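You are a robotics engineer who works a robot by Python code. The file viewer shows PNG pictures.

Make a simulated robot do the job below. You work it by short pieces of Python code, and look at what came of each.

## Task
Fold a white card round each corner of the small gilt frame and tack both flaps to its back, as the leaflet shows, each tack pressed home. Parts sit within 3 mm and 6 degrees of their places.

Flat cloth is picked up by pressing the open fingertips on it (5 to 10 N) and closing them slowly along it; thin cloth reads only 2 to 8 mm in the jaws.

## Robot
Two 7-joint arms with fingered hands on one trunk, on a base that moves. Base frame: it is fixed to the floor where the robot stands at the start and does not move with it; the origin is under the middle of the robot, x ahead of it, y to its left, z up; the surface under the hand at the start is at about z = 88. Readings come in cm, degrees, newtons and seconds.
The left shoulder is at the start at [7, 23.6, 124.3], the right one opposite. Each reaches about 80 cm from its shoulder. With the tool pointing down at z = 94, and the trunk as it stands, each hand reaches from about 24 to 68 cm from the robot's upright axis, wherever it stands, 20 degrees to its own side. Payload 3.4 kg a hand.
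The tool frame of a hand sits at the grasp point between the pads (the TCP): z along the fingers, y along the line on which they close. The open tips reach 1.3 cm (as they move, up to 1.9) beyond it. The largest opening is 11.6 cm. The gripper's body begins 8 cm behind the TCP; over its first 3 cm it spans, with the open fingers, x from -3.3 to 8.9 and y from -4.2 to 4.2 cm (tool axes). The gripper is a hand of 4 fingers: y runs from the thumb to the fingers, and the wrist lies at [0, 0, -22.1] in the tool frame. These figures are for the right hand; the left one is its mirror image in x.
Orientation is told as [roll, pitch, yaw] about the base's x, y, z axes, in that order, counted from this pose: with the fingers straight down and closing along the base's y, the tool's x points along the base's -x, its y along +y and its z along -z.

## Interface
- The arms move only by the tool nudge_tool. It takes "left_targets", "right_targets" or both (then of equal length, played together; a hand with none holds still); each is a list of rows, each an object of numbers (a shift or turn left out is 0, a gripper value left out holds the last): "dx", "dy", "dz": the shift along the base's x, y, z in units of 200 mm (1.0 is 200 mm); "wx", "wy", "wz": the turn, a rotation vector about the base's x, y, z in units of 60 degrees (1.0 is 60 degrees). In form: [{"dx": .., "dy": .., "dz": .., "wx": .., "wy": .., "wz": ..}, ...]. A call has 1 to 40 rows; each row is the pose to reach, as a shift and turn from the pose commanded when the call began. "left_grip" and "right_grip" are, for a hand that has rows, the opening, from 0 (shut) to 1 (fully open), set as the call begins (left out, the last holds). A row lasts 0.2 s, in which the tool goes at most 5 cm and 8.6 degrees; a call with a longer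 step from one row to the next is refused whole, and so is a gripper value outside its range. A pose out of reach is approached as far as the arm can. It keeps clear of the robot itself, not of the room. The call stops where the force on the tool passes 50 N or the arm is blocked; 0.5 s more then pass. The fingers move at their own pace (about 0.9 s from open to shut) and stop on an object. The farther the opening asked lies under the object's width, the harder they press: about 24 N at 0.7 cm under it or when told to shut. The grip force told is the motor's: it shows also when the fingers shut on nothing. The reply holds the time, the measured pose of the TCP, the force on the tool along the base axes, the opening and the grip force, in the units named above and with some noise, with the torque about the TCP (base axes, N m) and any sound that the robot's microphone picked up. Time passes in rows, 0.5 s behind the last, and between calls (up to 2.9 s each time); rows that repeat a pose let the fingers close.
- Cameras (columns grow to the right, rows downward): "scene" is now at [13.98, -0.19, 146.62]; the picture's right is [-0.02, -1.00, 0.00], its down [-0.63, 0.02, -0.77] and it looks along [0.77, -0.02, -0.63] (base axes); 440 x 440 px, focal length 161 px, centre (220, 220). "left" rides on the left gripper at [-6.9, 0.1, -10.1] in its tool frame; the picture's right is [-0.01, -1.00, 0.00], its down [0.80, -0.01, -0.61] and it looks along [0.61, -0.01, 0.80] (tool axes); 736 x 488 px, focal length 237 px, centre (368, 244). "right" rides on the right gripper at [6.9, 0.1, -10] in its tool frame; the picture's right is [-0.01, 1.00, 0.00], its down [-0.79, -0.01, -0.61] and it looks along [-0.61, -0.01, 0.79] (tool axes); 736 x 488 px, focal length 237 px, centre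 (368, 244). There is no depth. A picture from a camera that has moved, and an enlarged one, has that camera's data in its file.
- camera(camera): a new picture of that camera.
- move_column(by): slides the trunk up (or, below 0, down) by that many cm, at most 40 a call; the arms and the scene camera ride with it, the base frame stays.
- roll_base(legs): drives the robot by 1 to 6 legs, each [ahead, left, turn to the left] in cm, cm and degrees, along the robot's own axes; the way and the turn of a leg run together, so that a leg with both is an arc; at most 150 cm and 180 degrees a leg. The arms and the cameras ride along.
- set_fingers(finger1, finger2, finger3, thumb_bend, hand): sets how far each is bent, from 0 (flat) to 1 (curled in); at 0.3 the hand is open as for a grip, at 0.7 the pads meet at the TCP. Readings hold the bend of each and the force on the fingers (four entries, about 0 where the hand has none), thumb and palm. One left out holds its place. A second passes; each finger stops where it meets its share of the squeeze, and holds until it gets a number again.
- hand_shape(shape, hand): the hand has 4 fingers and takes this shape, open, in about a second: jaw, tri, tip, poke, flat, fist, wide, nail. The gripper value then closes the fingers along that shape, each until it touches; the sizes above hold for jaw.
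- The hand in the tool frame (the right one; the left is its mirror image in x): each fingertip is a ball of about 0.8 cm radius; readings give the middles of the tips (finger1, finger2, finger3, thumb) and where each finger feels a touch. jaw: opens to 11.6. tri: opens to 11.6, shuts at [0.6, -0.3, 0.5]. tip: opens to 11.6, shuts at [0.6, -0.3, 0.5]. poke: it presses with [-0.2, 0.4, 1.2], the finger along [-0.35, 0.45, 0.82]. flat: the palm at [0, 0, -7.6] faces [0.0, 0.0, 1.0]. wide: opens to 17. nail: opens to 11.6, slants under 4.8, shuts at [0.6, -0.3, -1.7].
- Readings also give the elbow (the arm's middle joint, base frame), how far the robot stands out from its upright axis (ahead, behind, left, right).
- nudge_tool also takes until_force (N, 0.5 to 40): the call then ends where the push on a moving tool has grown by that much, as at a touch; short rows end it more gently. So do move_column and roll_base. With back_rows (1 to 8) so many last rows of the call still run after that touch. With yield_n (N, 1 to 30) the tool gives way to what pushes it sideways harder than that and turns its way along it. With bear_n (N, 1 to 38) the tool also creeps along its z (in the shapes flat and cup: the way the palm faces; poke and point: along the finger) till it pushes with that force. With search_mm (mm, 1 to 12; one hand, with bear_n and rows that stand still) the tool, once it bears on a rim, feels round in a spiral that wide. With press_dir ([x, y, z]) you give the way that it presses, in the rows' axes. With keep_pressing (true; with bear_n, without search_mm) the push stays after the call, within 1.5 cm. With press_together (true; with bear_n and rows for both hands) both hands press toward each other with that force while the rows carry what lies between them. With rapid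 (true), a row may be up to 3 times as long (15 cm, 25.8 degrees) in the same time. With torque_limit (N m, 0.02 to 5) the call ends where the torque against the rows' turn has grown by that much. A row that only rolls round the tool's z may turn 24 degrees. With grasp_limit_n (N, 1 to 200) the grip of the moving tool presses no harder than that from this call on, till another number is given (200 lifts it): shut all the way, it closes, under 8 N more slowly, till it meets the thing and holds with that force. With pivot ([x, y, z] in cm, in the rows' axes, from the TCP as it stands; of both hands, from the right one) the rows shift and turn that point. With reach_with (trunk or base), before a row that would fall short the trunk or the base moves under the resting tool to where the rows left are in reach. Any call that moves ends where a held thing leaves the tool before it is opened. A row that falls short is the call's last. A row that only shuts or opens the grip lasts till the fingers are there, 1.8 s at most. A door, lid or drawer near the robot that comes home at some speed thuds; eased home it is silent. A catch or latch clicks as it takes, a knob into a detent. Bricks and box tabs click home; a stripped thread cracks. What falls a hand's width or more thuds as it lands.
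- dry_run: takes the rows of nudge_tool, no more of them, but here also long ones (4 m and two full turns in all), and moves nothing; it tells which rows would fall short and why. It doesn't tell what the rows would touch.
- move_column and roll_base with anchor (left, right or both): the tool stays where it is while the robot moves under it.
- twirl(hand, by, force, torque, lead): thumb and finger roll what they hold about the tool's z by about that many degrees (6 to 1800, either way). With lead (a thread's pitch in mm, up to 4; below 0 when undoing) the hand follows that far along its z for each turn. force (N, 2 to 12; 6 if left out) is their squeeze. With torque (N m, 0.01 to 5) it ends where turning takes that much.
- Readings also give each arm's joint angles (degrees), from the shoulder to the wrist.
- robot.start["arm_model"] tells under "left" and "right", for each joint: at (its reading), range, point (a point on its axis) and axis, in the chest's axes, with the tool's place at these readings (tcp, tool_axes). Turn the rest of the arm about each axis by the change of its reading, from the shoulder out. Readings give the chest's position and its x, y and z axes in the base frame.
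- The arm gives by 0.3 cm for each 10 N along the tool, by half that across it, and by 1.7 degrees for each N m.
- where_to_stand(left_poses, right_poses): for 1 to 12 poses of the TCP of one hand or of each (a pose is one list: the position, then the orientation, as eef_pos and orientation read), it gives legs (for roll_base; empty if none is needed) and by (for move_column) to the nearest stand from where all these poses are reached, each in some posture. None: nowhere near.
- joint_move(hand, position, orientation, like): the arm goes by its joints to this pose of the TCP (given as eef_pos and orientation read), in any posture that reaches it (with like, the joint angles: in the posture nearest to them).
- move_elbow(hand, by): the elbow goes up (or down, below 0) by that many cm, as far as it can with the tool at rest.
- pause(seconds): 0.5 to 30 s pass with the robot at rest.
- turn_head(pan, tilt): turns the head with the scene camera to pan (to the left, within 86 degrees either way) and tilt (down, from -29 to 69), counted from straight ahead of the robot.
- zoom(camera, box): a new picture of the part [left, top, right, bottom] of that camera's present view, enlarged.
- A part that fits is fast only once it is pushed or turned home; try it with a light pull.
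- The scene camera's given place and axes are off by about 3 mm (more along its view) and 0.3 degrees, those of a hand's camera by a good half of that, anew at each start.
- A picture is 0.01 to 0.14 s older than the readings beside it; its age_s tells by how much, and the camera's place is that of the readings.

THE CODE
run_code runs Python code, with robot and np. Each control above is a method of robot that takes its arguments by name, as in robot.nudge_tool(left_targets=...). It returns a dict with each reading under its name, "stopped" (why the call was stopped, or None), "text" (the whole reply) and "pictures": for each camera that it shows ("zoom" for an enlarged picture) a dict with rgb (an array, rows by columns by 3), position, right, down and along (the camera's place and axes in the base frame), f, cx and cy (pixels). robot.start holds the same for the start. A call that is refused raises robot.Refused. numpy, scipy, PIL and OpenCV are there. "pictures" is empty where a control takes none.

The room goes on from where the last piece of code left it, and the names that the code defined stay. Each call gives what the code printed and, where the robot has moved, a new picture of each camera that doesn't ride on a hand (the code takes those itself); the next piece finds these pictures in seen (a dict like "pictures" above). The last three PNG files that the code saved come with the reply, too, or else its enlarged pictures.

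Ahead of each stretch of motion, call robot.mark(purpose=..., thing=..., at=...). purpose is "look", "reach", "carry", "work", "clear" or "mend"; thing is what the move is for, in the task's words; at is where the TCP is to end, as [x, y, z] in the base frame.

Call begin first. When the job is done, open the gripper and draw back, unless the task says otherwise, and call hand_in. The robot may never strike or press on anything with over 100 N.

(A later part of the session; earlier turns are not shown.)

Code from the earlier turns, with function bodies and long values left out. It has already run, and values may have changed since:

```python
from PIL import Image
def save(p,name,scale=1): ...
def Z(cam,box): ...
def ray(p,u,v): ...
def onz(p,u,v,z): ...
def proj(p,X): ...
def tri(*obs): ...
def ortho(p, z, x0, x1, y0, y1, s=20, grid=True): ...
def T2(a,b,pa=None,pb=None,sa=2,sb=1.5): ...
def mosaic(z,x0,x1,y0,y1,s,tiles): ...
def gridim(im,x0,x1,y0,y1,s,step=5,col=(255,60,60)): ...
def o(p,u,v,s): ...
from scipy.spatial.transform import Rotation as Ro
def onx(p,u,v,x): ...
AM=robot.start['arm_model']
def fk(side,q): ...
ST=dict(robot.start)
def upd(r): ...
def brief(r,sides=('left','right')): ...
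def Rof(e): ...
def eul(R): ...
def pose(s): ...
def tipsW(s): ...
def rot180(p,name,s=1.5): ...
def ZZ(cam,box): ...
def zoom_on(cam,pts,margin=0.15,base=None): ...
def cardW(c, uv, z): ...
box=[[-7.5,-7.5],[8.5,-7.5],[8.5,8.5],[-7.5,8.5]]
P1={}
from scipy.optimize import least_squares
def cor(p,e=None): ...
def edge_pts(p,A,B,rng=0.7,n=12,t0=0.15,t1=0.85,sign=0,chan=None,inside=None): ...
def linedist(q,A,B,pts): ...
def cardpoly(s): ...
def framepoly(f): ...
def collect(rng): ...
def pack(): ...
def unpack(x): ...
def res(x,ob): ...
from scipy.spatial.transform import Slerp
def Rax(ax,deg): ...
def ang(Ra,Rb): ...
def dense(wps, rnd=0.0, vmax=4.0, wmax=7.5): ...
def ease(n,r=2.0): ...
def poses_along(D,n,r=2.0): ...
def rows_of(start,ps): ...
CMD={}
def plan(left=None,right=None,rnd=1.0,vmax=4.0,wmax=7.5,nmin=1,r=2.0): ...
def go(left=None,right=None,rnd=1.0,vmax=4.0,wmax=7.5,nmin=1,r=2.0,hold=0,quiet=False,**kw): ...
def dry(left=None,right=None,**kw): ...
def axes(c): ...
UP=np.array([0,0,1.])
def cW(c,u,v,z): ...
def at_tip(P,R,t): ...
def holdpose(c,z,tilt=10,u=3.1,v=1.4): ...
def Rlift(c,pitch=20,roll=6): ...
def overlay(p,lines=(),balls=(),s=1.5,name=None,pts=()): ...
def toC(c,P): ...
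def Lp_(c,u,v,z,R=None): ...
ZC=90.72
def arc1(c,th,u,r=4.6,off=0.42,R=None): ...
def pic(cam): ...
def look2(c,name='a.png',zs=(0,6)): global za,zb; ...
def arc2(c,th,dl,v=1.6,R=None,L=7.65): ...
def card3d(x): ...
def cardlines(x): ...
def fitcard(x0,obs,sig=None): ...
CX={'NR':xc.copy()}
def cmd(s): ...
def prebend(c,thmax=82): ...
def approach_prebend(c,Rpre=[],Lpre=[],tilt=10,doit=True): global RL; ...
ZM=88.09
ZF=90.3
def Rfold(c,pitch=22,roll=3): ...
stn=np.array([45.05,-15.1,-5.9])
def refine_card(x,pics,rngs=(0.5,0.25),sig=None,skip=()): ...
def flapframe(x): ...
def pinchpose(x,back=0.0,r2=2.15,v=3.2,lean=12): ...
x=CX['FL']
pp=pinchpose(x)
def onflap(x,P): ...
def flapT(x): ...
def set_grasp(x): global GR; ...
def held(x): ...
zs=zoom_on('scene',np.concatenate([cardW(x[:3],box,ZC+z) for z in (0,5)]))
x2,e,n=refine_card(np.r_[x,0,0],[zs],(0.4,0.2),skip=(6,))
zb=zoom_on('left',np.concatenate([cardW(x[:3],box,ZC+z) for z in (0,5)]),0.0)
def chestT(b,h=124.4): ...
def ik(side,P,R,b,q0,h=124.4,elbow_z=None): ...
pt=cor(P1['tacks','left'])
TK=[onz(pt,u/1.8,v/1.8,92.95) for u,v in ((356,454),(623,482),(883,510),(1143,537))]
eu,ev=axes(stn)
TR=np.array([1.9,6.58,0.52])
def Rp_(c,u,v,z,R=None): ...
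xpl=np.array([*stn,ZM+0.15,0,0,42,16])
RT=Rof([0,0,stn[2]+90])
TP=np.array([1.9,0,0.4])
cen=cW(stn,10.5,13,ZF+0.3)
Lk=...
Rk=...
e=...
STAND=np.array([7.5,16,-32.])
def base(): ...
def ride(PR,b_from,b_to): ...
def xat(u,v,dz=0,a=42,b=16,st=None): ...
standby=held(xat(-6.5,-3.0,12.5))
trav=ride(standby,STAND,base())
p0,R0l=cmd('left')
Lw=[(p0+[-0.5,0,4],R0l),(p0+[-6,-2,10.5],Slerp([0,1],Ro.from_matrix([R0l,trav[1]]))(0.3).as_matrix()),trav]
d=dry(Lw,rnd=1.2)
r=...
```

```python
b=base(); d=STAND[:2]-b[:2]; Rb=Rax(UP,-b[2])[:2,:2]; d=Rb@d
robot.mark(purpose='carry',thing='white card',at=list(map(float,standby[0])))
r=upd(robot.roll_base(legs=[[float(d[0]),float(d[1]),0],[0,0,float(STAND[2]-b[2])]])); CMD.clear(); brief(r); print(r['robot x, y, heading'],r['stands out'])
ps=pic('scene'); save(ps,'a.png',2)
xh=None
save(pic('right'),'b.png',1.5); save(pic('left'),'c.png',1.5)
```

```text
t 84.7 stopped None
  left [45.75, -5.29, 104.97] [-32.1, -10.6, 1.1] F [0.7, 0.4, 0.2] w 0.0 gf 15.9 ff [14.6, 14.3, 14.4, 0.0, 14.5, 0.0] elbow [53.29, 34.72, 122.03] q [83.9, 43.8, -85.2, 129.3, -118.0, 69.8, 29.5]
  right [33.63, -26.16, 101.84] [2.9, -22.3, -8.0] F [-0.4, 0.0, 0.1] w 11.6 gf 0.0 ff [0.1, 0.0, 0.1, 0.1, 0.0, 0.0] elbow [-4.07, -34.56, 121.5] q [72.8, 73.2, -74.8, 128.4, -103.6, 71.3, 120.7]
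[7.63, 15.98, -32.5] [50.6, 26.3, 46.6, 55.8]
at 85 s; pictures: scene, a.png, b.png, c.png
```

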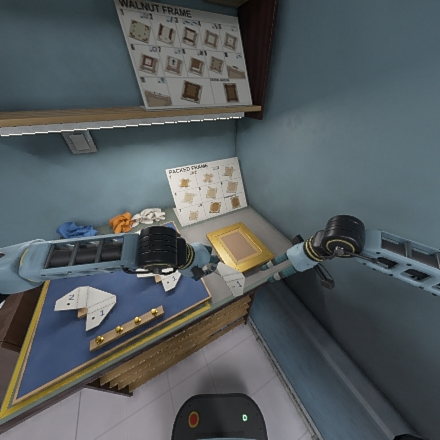

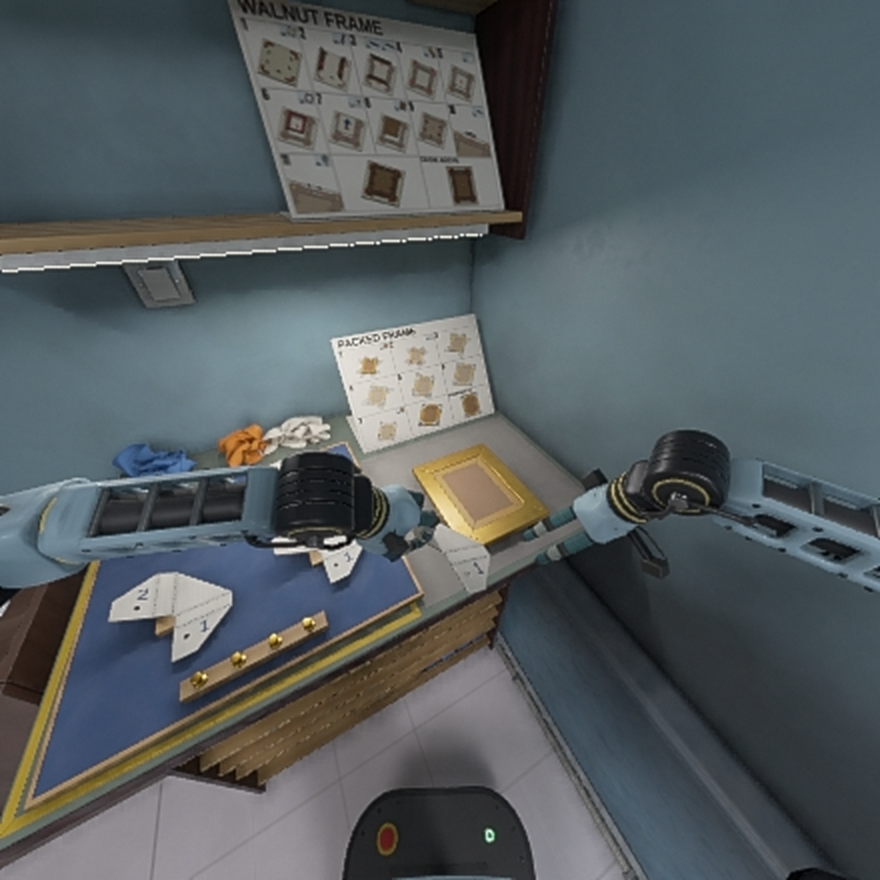

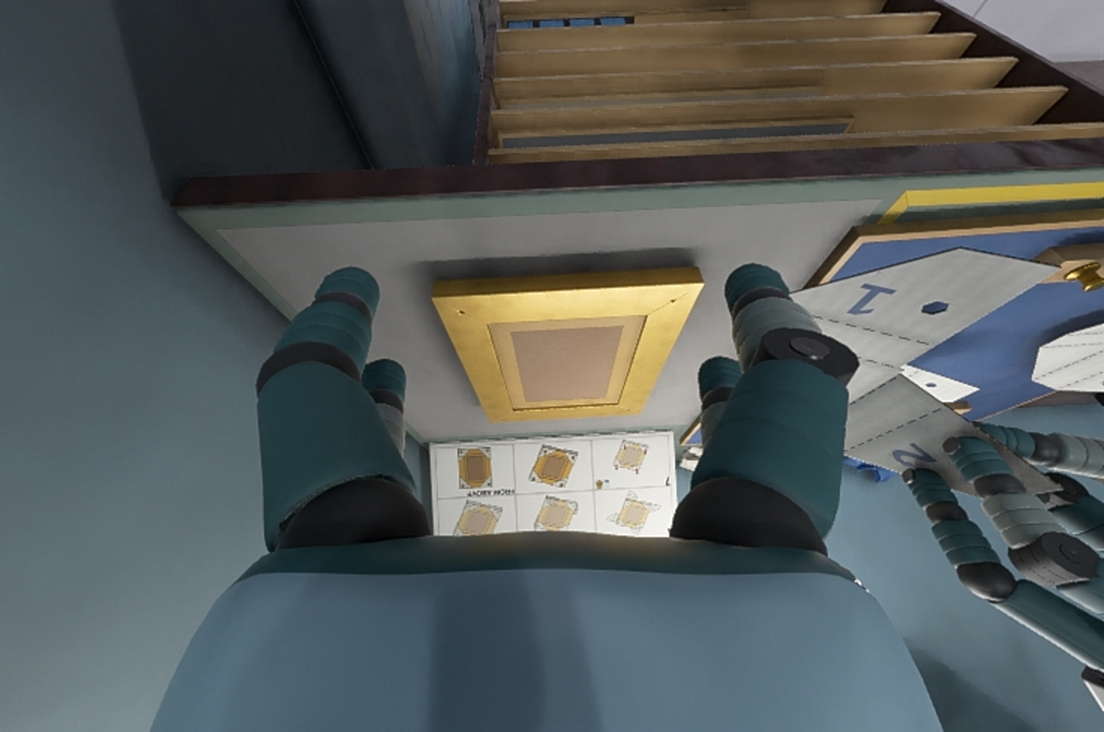

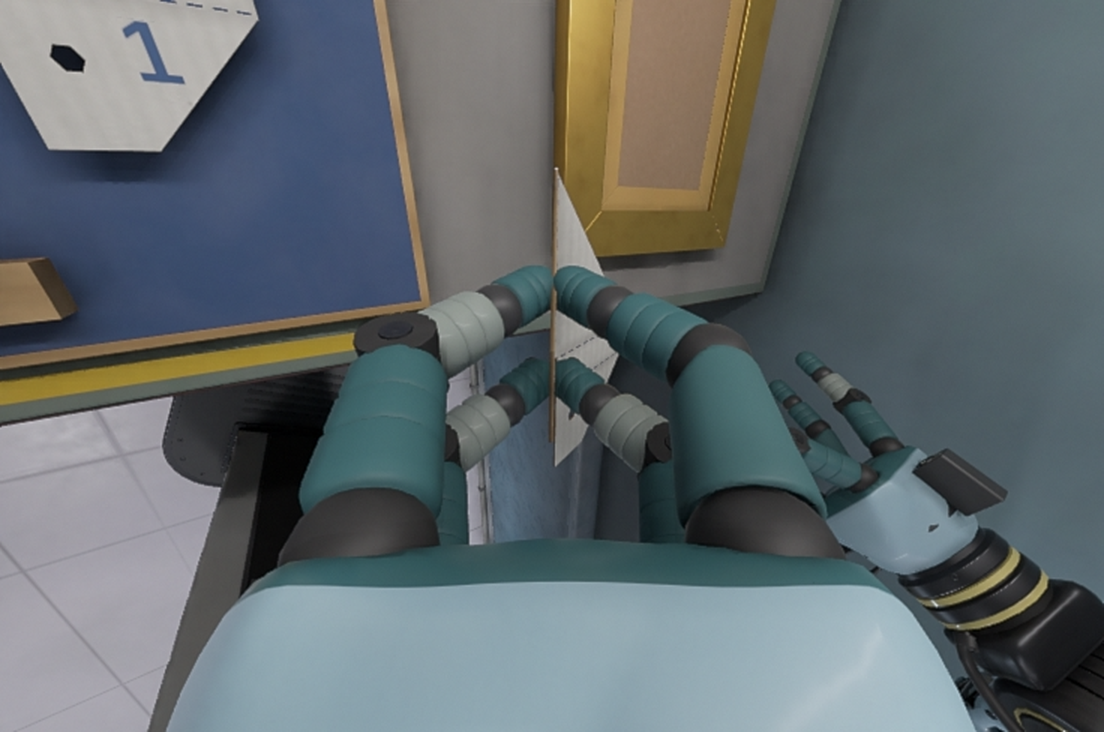

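```python
robot.mark(purpose='reach',thing='flap 1 of the white card',at=list(map(float,pose('right')[0])))
r=upd(robot.set_fingers(finger2=0.69,finger3=0.69,thumb_bend=1.0,hand='right')); print(r['right_bend'],r['right_fingertips'],r['right_finger forces'])
# card as it hangs: measure in the right and scene cameras
def card_from_grasp(a=34.5,b=1.5):
    p,R=pose('left'); B=R@GR[1].T; o_=p-B@GR[0]; f,ev=B[:,0],B[:,1]
    yaw=np.degrees(np.arctan2(ev[1],ev[0])); tu=np.degrees(np.arcsin(ev[2])); eu,_=axes([0,0,yaw]); th=np.degrees(np.arctan2(f[2],-f@eu))
    x=np.array([0,0,yaw,0,0,0,a,b,tu,th-a-b]); P=card3d(x); d=o_+ev*0.28-P['wi2']; x[[0,1,3]]+=d; return x
xg=card_from_grasp(); print(xg)
pts=np.array(list(card3d(xg).values()))
za=zoom_on('right',pts); zs=zoom_on('scene',pts)
xh,e,n=refine_card(xg,[za,zs],(0.5,0.25),sig=[1,1,5,1,3,3,5,3,5,5],skip=(6,)); print(xh,e,n)
overlay(za,cardlines(xh),name='a.png'); overlay(zs,cardlines(xh),s=2,name='b.png');
```

```text
[0.3, 0.62, 0.61, 0.95] [[1.91, 6.56, 0.54], [-1.89, 1.77, 0.89], [-1.9, -1.88, 0.86], [1.8, 2.0, -1.71]] [0.0, 0.1, 0.0, 0.0, 0.0, 0.1]
[ 42.51  -7.78  -6.03 100.43   0.     0.    34.5    1.5   -0.02  22.12]
[ 42.72  -7.68  -6.15 100.3    0.81  -0.58  32.45   0.08  -1.81  23.06] 0.020493880787121433 10
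at 86 s; pictures: scene, a.png, b.png
```

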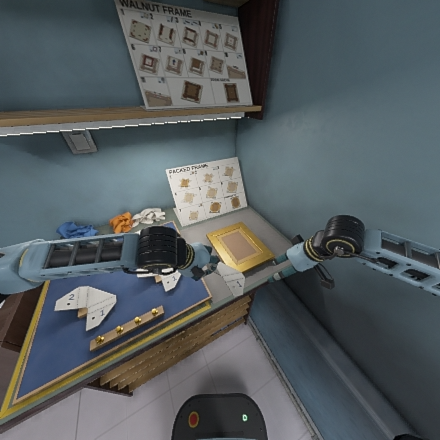

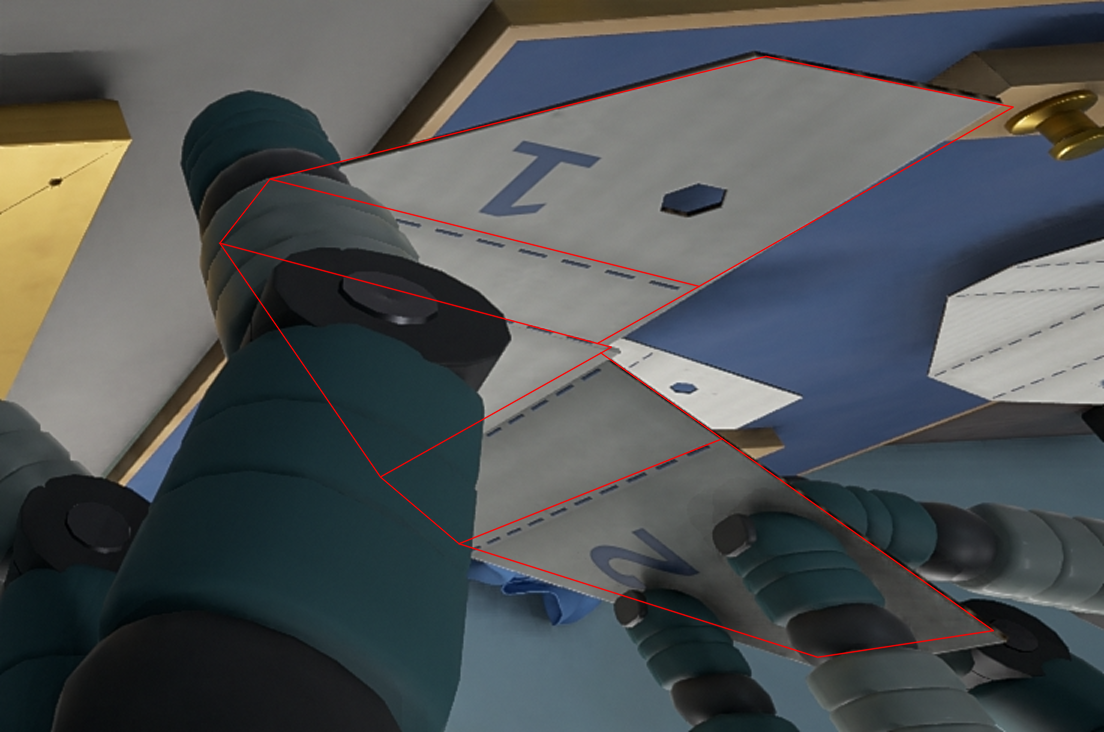

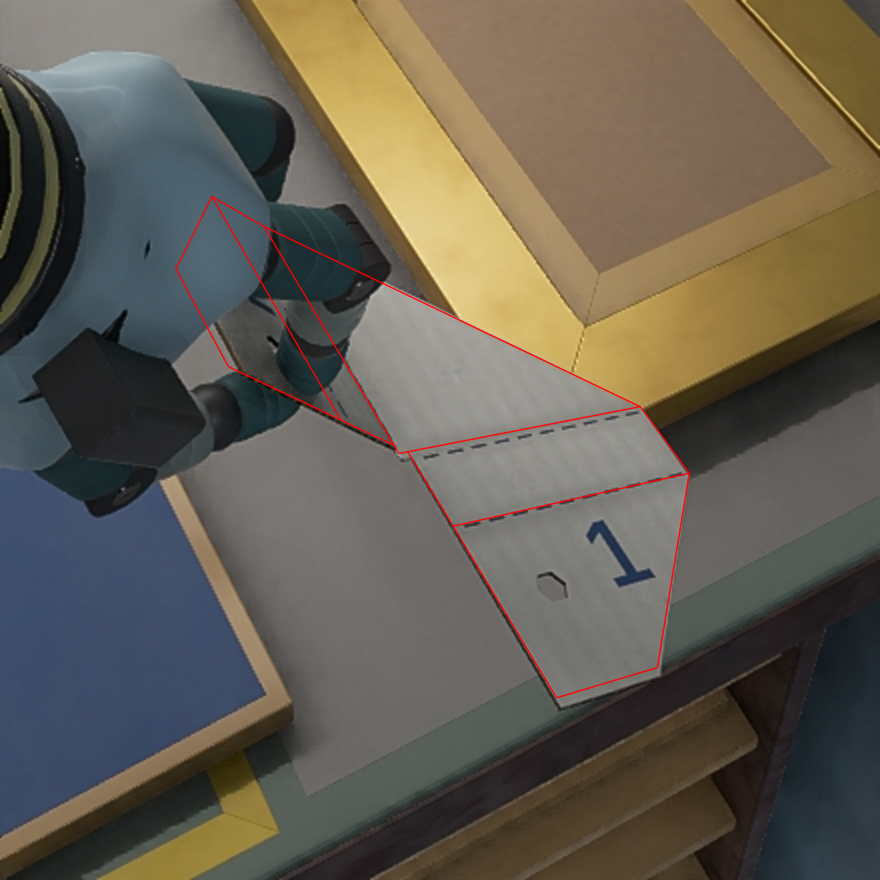

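```python
def flapT(x):
    P=card3d(x); f=P['ti2']-P['wi2']; f/=np.linalg.norm(f); e=P['wo2']-P['wi2']; e/=np.linalg.norm(e)
    return P['wi2']-0.28*e,np.stack([f,e,np.cross(f,e)],1)
set_grasp(0.5*(xh+xg)); print(GR[0])
RF0=Rfold(stn,24,-5)
Lw=[held(xat(-7.0,-2.8,5,45,13)),held(xat(-6.8,-2.7,0,45,13))]
Rw=[Rp_(stn,2.6,-13.5,92,RF0),Rp_(stn,2.6,-12.5,88.0,RF0)]
d=dry(Lw,Rw,vmax=2.5,r=3)
robot.mark(purpose='carry',thing='white card',at=list(map(float,Lw[-1][0])))
r=go(Lw,Rw,vmax=2.5,r=3)
def views(x,name='a.png',extra=(),balls=()):
    global za,zb,zs
    pts=np.array(list(card3d(x).values())+[cW(stn,6,6,ZF),cW(stn,0,0,ZF)])
    za=zoom_on('right',pts,0.1); zb=zoom_on('left',pts,0.1); zs=zoom_on('scene',pts,0.1)
    LL=cardlines(x)+[framepoly([*stn,ZF,*FW])[[1,0,3]]]+list(extra)
    A=overlay(za,LL,balls,s=1.2); B=overlay(zb,LL,balls,s=1.2); Cc=overlay(zs,LL,balls,s=2.2)
    Image.fromarray(np.vstack([A,B])).save(name); Image.fromarray(Cc).save('c.png')
FW=(21.05,26.05)
views(xat(-6.8,-2.7,0,45,13))
print(toC(stn,tipsW('right')))
```

```text
[ 2.89  2.76 -0.16]
8 rows: every row is in reach
left fingertips at the last pose, as now bent (base frame): [[48.1, -4.7, 92.3], [44.4, -4.8, 91.5], [44.3, -5.8, 92.1], [48.0, -5.8, 92.9]]
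right fingertips at the last pose, as now bent (base frame): [[32.4, -16.3, 88.1], [35.3, -21.5, 89.7], [34.8, -25.1, 90.0], [30.9, -20.6, 90.5]]
t 88.4 stopped None
  left [46.28, -5.16, 92.58] [-31.2, -11.5, 0.9] F [1.2, 1.5, 0.7] w 0.0 gf 15.9 ff [14.0, 15.4, 15.9, 0.1, 13.5, 0.0] elbow [52.42, 34.54, 116.77] q [71.2, 41.7, -96.3, 122.4, -138.6, 59.9, 32.0]
  right [33.03, -23.02, 89.92] [-4.8, -24.0, -5.7] F [-0.2, 0.5, 0.2] w 3.44 gf 0.0 ff [0.1, 0.0, 0.0, 0.1, 0.1, 0.0] elbow [-1.83, -34.02, 117.33] q [59.4, 66.2, -87.2, 129.7, -136.9, 64.2, 136.9]
   miss left [ 0.14 -0.06 -0.06] 0.38
   miss right [ 0.07 -0.01  0.15] 0.34
    ["left joints allow a turn about the tool's z of: [260.0, -190.0]", "right joints allow a turn about the tool's z of: [40.0, -330.0]"]
[[  2.63 -12.47  88.15]
 [  8.12  -9.19  90.17]
 [ 10.15  -9.16  90.32]
 [  6.56 -13.72  90.98]]
at 88 s; pictures: scene, a.png, c.png
```

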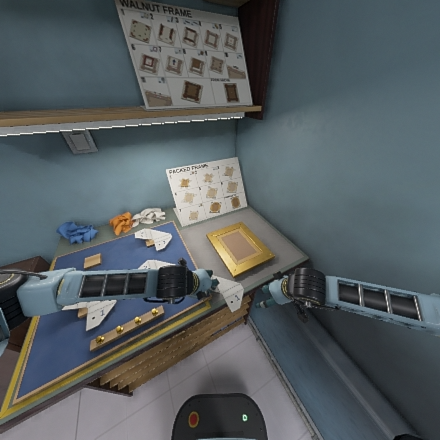

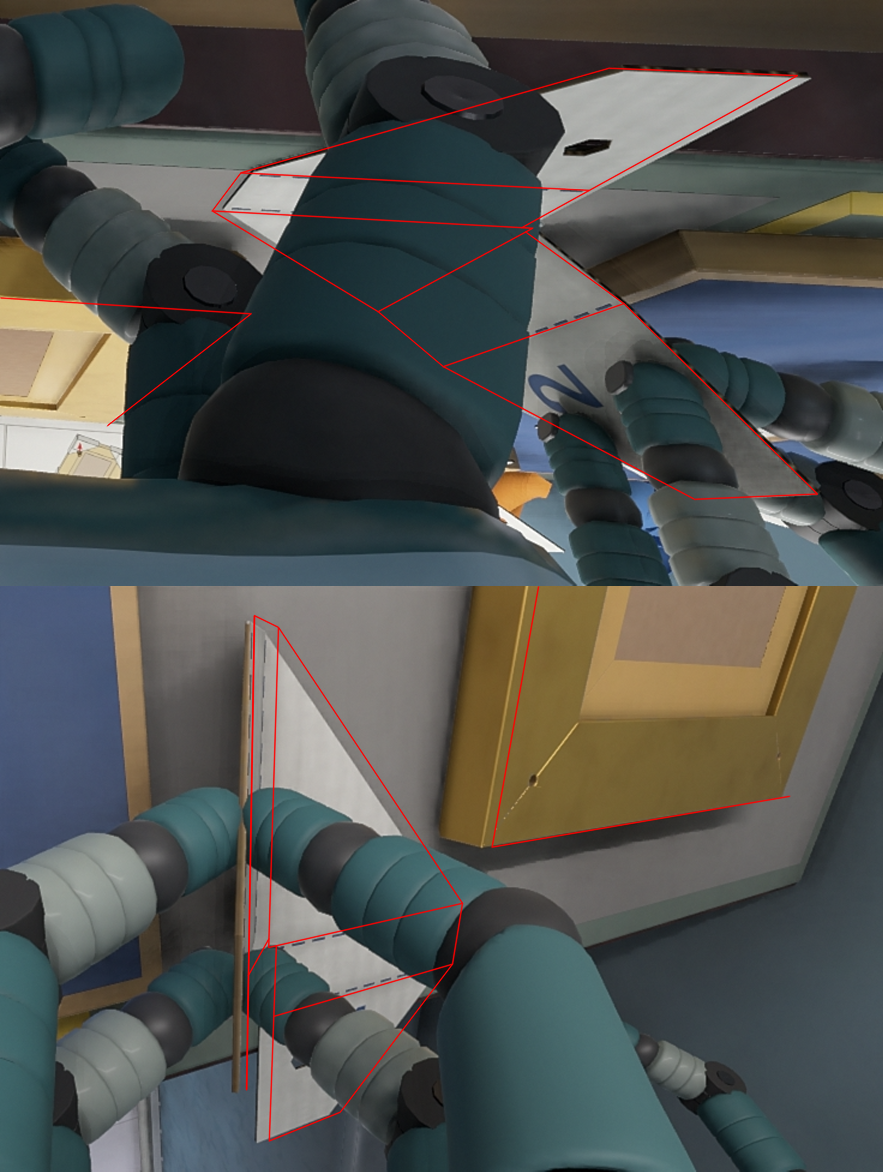

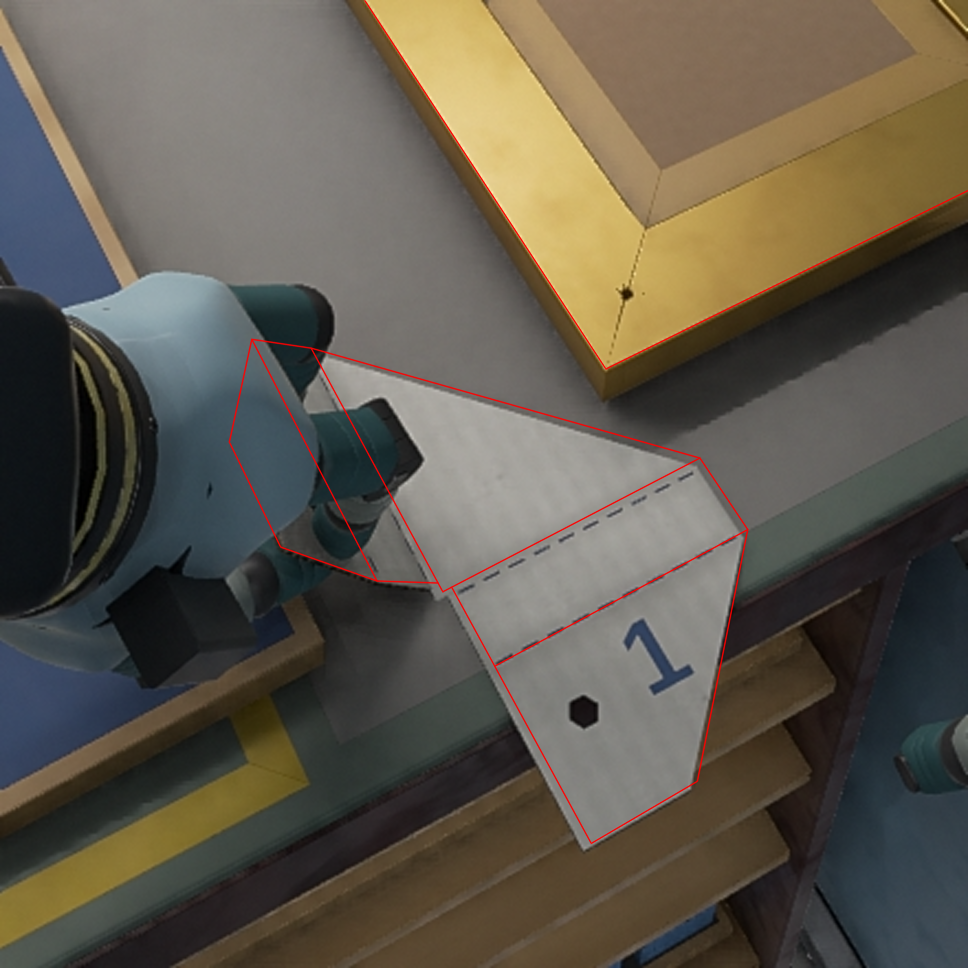

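```python
xf,e,n=refine_card(np.r_[xat(-7.0,-2.85,0,45,13),0,0],[za,zb,zs],(0.35,0.2),sig=[1,1,5,.5,3,3,10,10,5,5],skip=(5,6,7)); print(xf,e,n)
P=card3d(xf); print({k:toC(stn,P[k]) for k in ('O','U','V','ti1')})
if max(P['U'][2],P['V'][2])<ZM+0.45:
    Lw=[held(xat(-0.45,-0.45,0,45,13))]
    robot.mark(purpose='carry',thing='white card',at=list(map(float,Lw[-1][0])))
    r=go(left=Lw,vmax=0.9,hold=1)
    views(xat(-0.45,-0.45,0,45,13))
```

```text
[43.09 -7.84 -7.09 88.16 -0.21 -1.01 47.64 10.53 -0.92 -0.51] 0.022121104566697036 16
{'O': array([-7.02, -2.69, 88.16]), 'U': array([ 1.46, -2.87, 88.24]), 'V': array([-6.84,  5.78, 88.03]), 'ti1': array([ -6.89, -10.14,  88.17])}
t 90.7 stopped None
  left [47.59, -11.54, 92.82] [-31.2, -11.5, 0.7] F [-1.3, 4.4, 4.6] w 0.0 gf 15.8 ff [13.7, 17.0, 15.5, 0.0, 14.5, 0.0] elbow [52.43, 28.9, 116.25] q [72.2, 29.8, -93.9, 107.6, -133.4, 59.0, 27.7]
   miss left [-0.14  0.11  0.18] 0.55
    ["left joints allow a turn about the tool's z of: [250.0, -180.0]"]
at 91 s; pictures: scene, a.png, c.png
```

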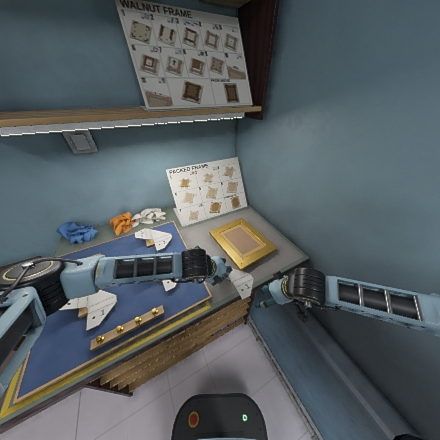

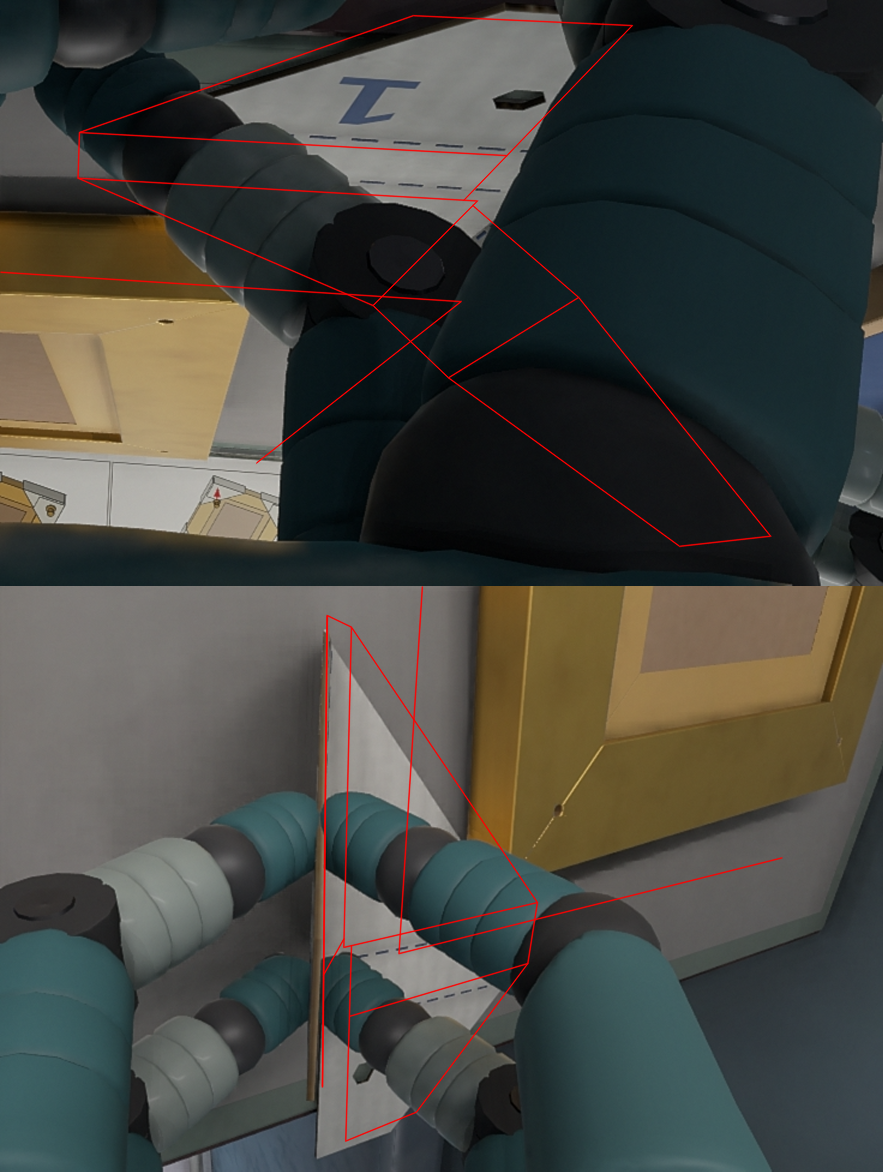

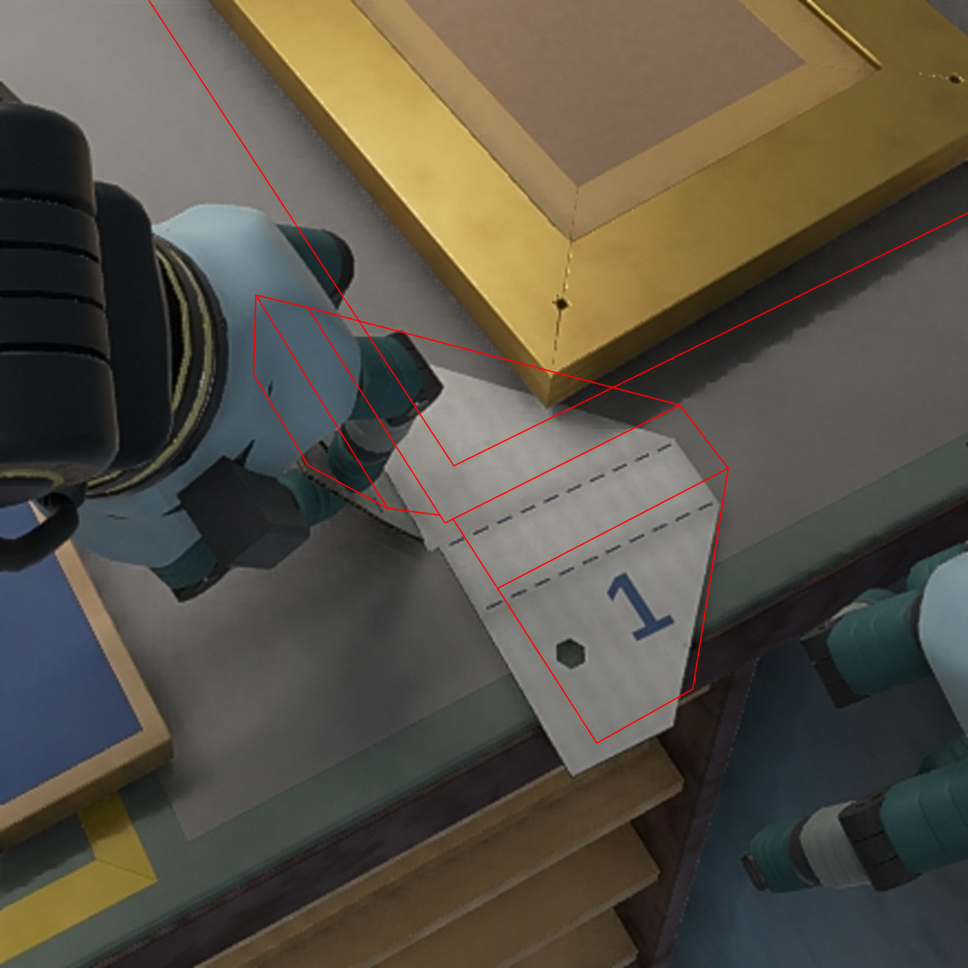

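```python
q=cor(zs); Cn=onz(q,552/2.2,374/2.2,ZF); print('corner',Cn,toC(stn,Cn),'bottom',onx(q,549/2.2,405/2.2,Cn[0]))
pts=[Cn+[3,3,1],Cn+[-3,-3,-3]]
z1=zoom_on('scene',pts); z2=zoom_on('left',pts); z3=zoom_on('right',pts)
save(z1,'a.png',2.2); save(z2,'b.png',1.6); rot180(z3,'c.png',1.6)
print(ST['left_torque'])
```

```text
corner [ 45.85 -19.44  90.3 ] [ 4.23  1.24 90.3 ] bottom [ 45.85 -19.5   88.6 ]
[0.05, 0.05, -0.1]
at 91 s; pictures: a.png, b.png, c.png
```

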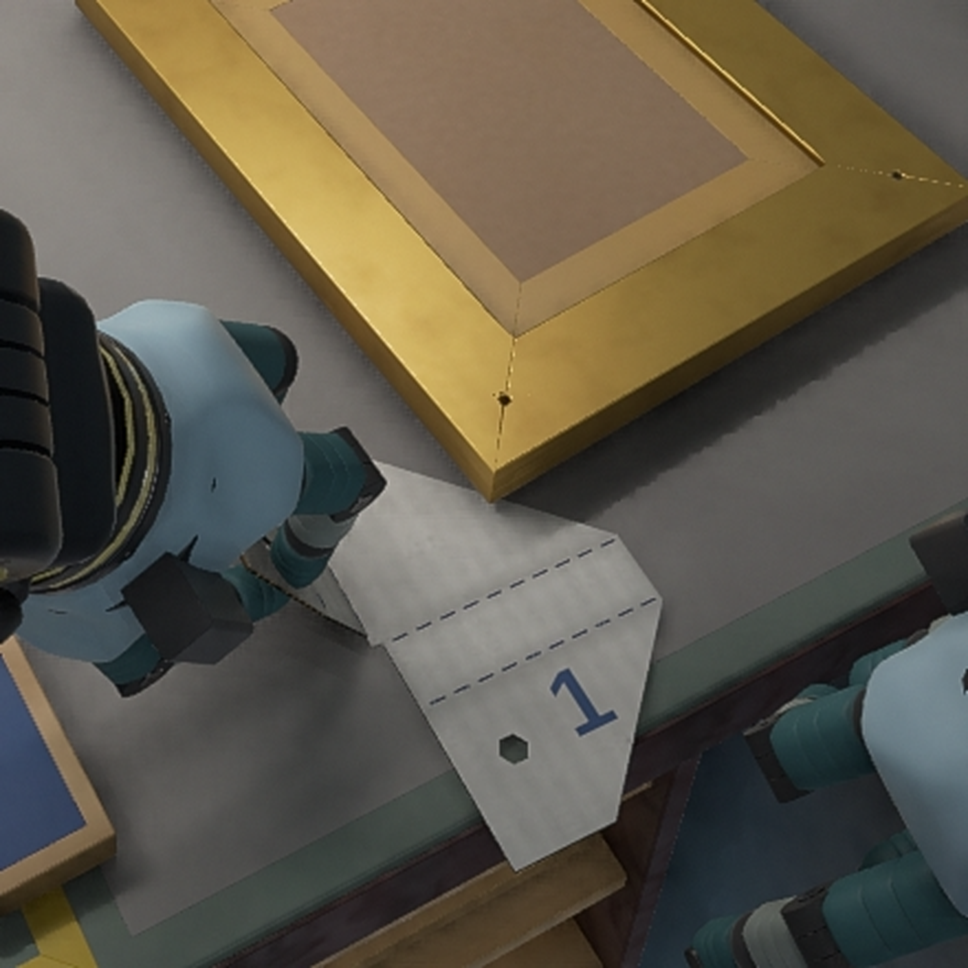

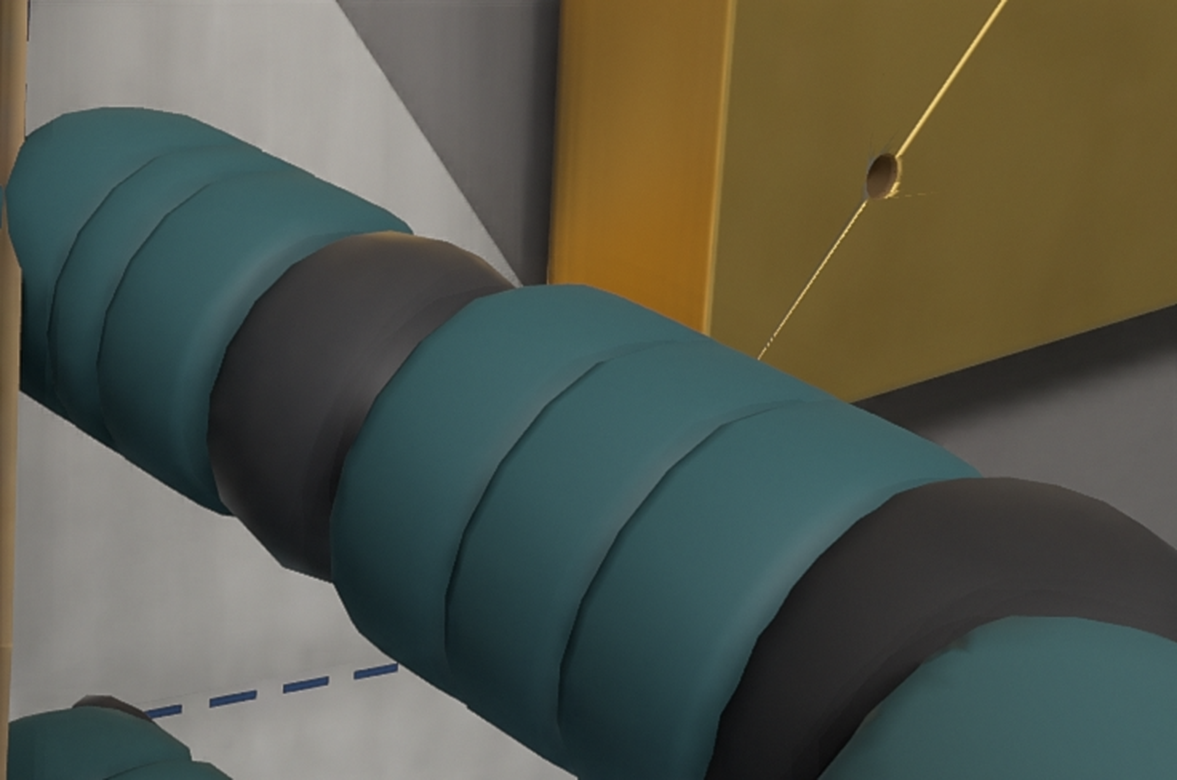

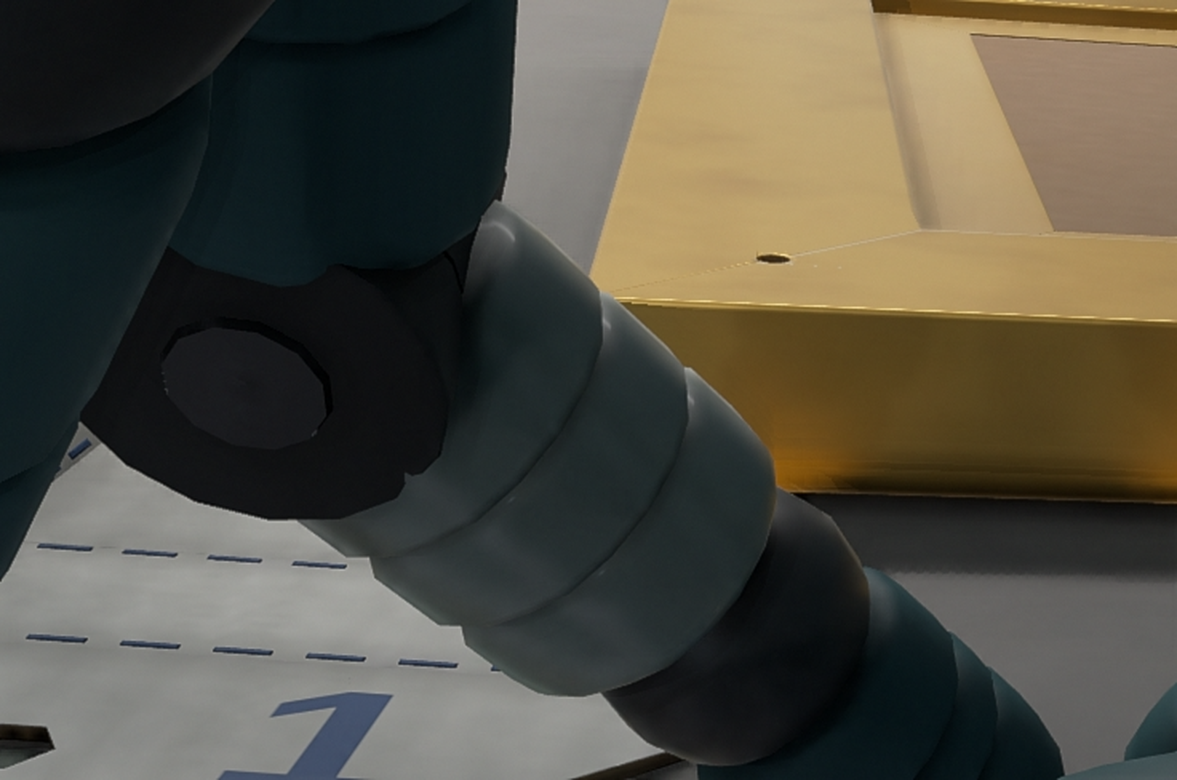

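```python
def fit_frame(f0,pics,rngs=(0.8,0.3),freez=False,tr=(0.05,0.95)):
    f=np.array(f0,float)
    for rng in rngs:
        V=framepoly(f); ob=[]; I=cardW(f[:3],[[3.55,3.55],[f[4]-3.55,3.55],[f[4]-3.55,f[5]-3.55],[3.55,f[5]-3.55]],f[3])
        for p in pics:
            for a in range(4):
                b=(a+1)%4; d=V[b]-V[a]; nin=np.array([-d[1],d[0],0])/np.linalg.norm(d)
                dz=0 if (cor(p)['position']-V[a])@nin>0 else -1.68
                pts=edge_pts(p,V[a]+dz*UP,V[b]+dz*UP,rng,24,tr[0],tr[1],-1,chan=[1,.3,-1.3],inside=(V[a]+V[b])/2+nin*5+dz*UP)
                if len(pts)>3: ob.append((cor(p),a,b,dz,pts))
        def fn(y):
            g=f.copy(); g[:len(y)]=y; V=framepoly(g)
            return np.concatenate([linedist(q,V[a]+dz*UP,V[b]+dz*UP,pts)/0.06 for q,a,b,dz,pts in ob])
        s=least_squares(fn,f[:4 if freez else 3],loss='cauchy'); f[:len(s.x)]=s.x
    return f,np.median(np.abs(s.fun))*0.06,len(ob)
def fline(f): V=framepoly(f); return [V[[0,1,2,3,0]]]
zfs=zoom_on('scene',framepoly([45.85,-19.44,2,ZF,*FW]),0.3)
h1=onz(q,561/2.2,303/2.2,ZF); h2=onz(q,955/2.2,78/2.2,ZF); d=h2-h1; yaw=np.degrees(np.arctan2(d[0],-d[1])); print(h1,h2,np.linalg.norm(d),yaw)
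FR1,e,n=fit_frame([45.85,-19.44,yaw,ZF,*FW],[zfs]); print(FR1,e,n)
overlay(zfs,fline(FR1),s=2,name='a.png')
xf,e=fitcard(np.r_[xat(-1.2,-0.6,0,60,0),0,0],[(z1,2.2,{'O':(372,645),'U':(617,533),'wo1':(662,600),'to1':(616,822),'ti1':(517,870),'h1':(513,749)})],[2,2,10,.05,1,1,1,1,1,1]); print(xf,e)
xf,e,n=refine_card(xf,[z1,zb],(0.35,0.2),sig=[1,1,5,.1,3,3,10,10,3,3],skip=(5,6,7)); print(xf,e,n)
cc=toC(xf,framepoly(FR1)[0]); print('frame corner in card coordinates',cc,'under by',(8.48-cc[0]-cc[1])/2**.5)
overlay(z1,cardlines(xf)+fline(FR1),s=2.2,name='b.png');
```

```text
[ 47.67 -21.29  90.3 ] [ 47.26 -38.49  90.3 ] 17.20824810170591 -1.351258862532926
[ 45.76 -19.35  -1.39  90.3   21.05  26.05] 0.06291735167970158 4
[ 44.26 -13.74  -8.14  88.24   0.22   0.22  60.     0.    -0.22   0.21] 0.07157728776790062
[ 44.3  -13.77  -8.05  88.16  -0.22  -0.26  57.72   1.57   0.03  -0.25] 0.024507999308784164 13
frame corner in card coordinates [ 5.32  2.23 90.3 ] under by 0.6562172250411146
at 91 s; pictures: a.png, b.png
```

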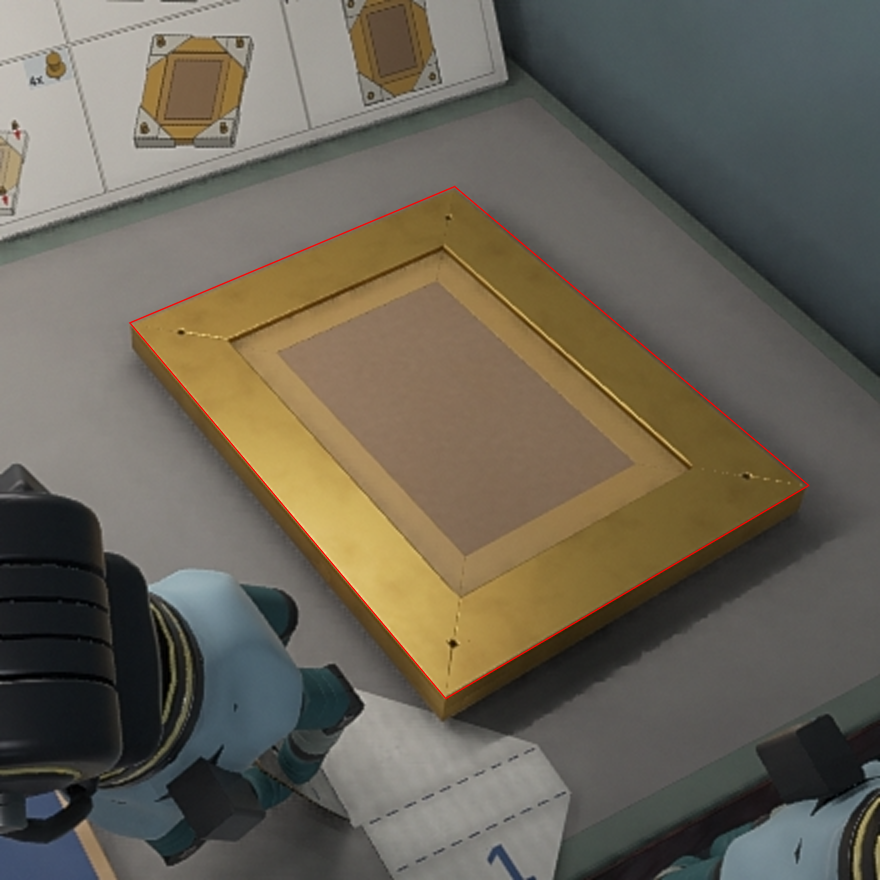

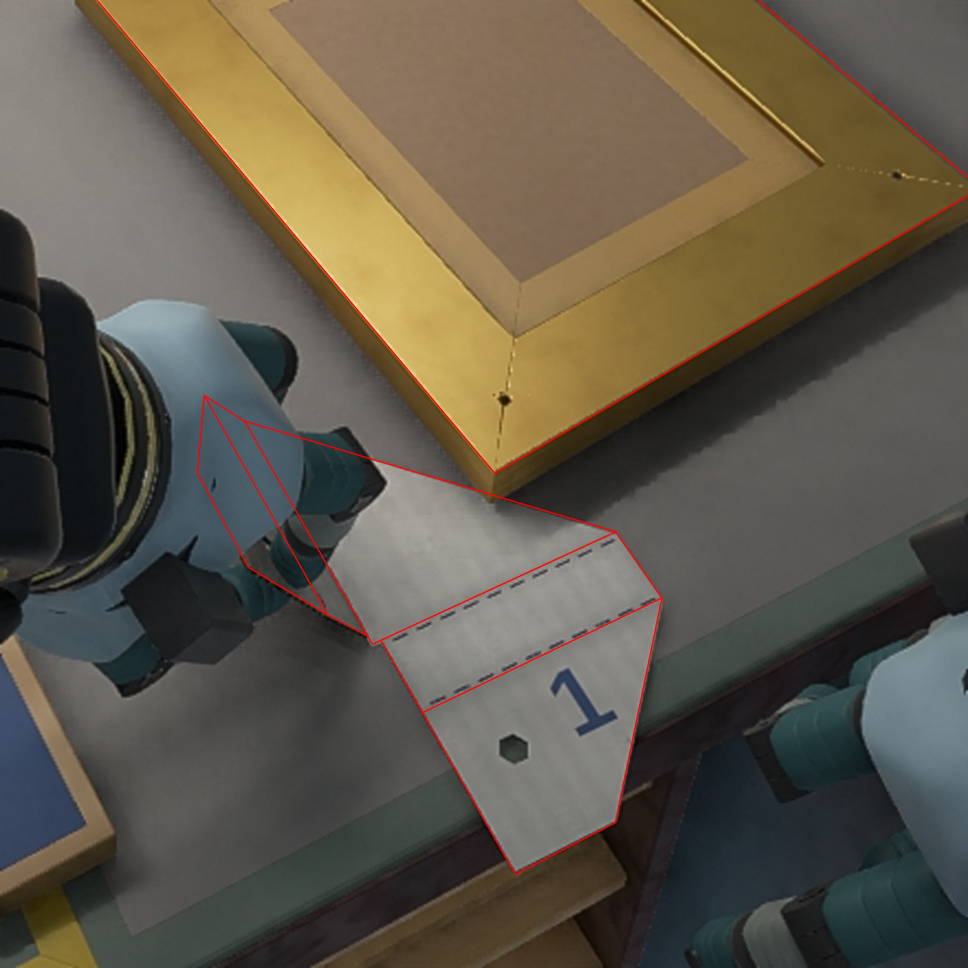

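```python
f=FR1; fz=lambda u,v,z=ZF: cW(f[:3],u,v,z)
z4=zoom_on('left',[fz(15,2),fz(21,8),fz(15,8),fz(21,0)],0.1); z5=zoom_on('right',[fz(2,20),fz(9,26),fz(2,26),fz(9,20)],0.1)
ring=lambda m,z: [fz(m,m,z),fz(FW[0]-m,m,z),fz(FW[0]-m,FW[1]-m,z),fz(m,FW[1]-m,z),fz(m,m,z)]
LL=[ring(0,ZF),ring(3.6,ZF),ring(3.6,ZF-0.4)]
overlay(z4,LL,s=1.7,name='a.png'); overlay(z5,LL,s=1.7,name='b.png')
z6=zoom_on('scene',[fz(12,-1),fz(22,10),fz(12,10),fz(22,-1)],0.0); overlay(z6,LL,s=2.3,name='c.png');
```

```text
at 91 s; pictures: a.png, b.png, c.png
```

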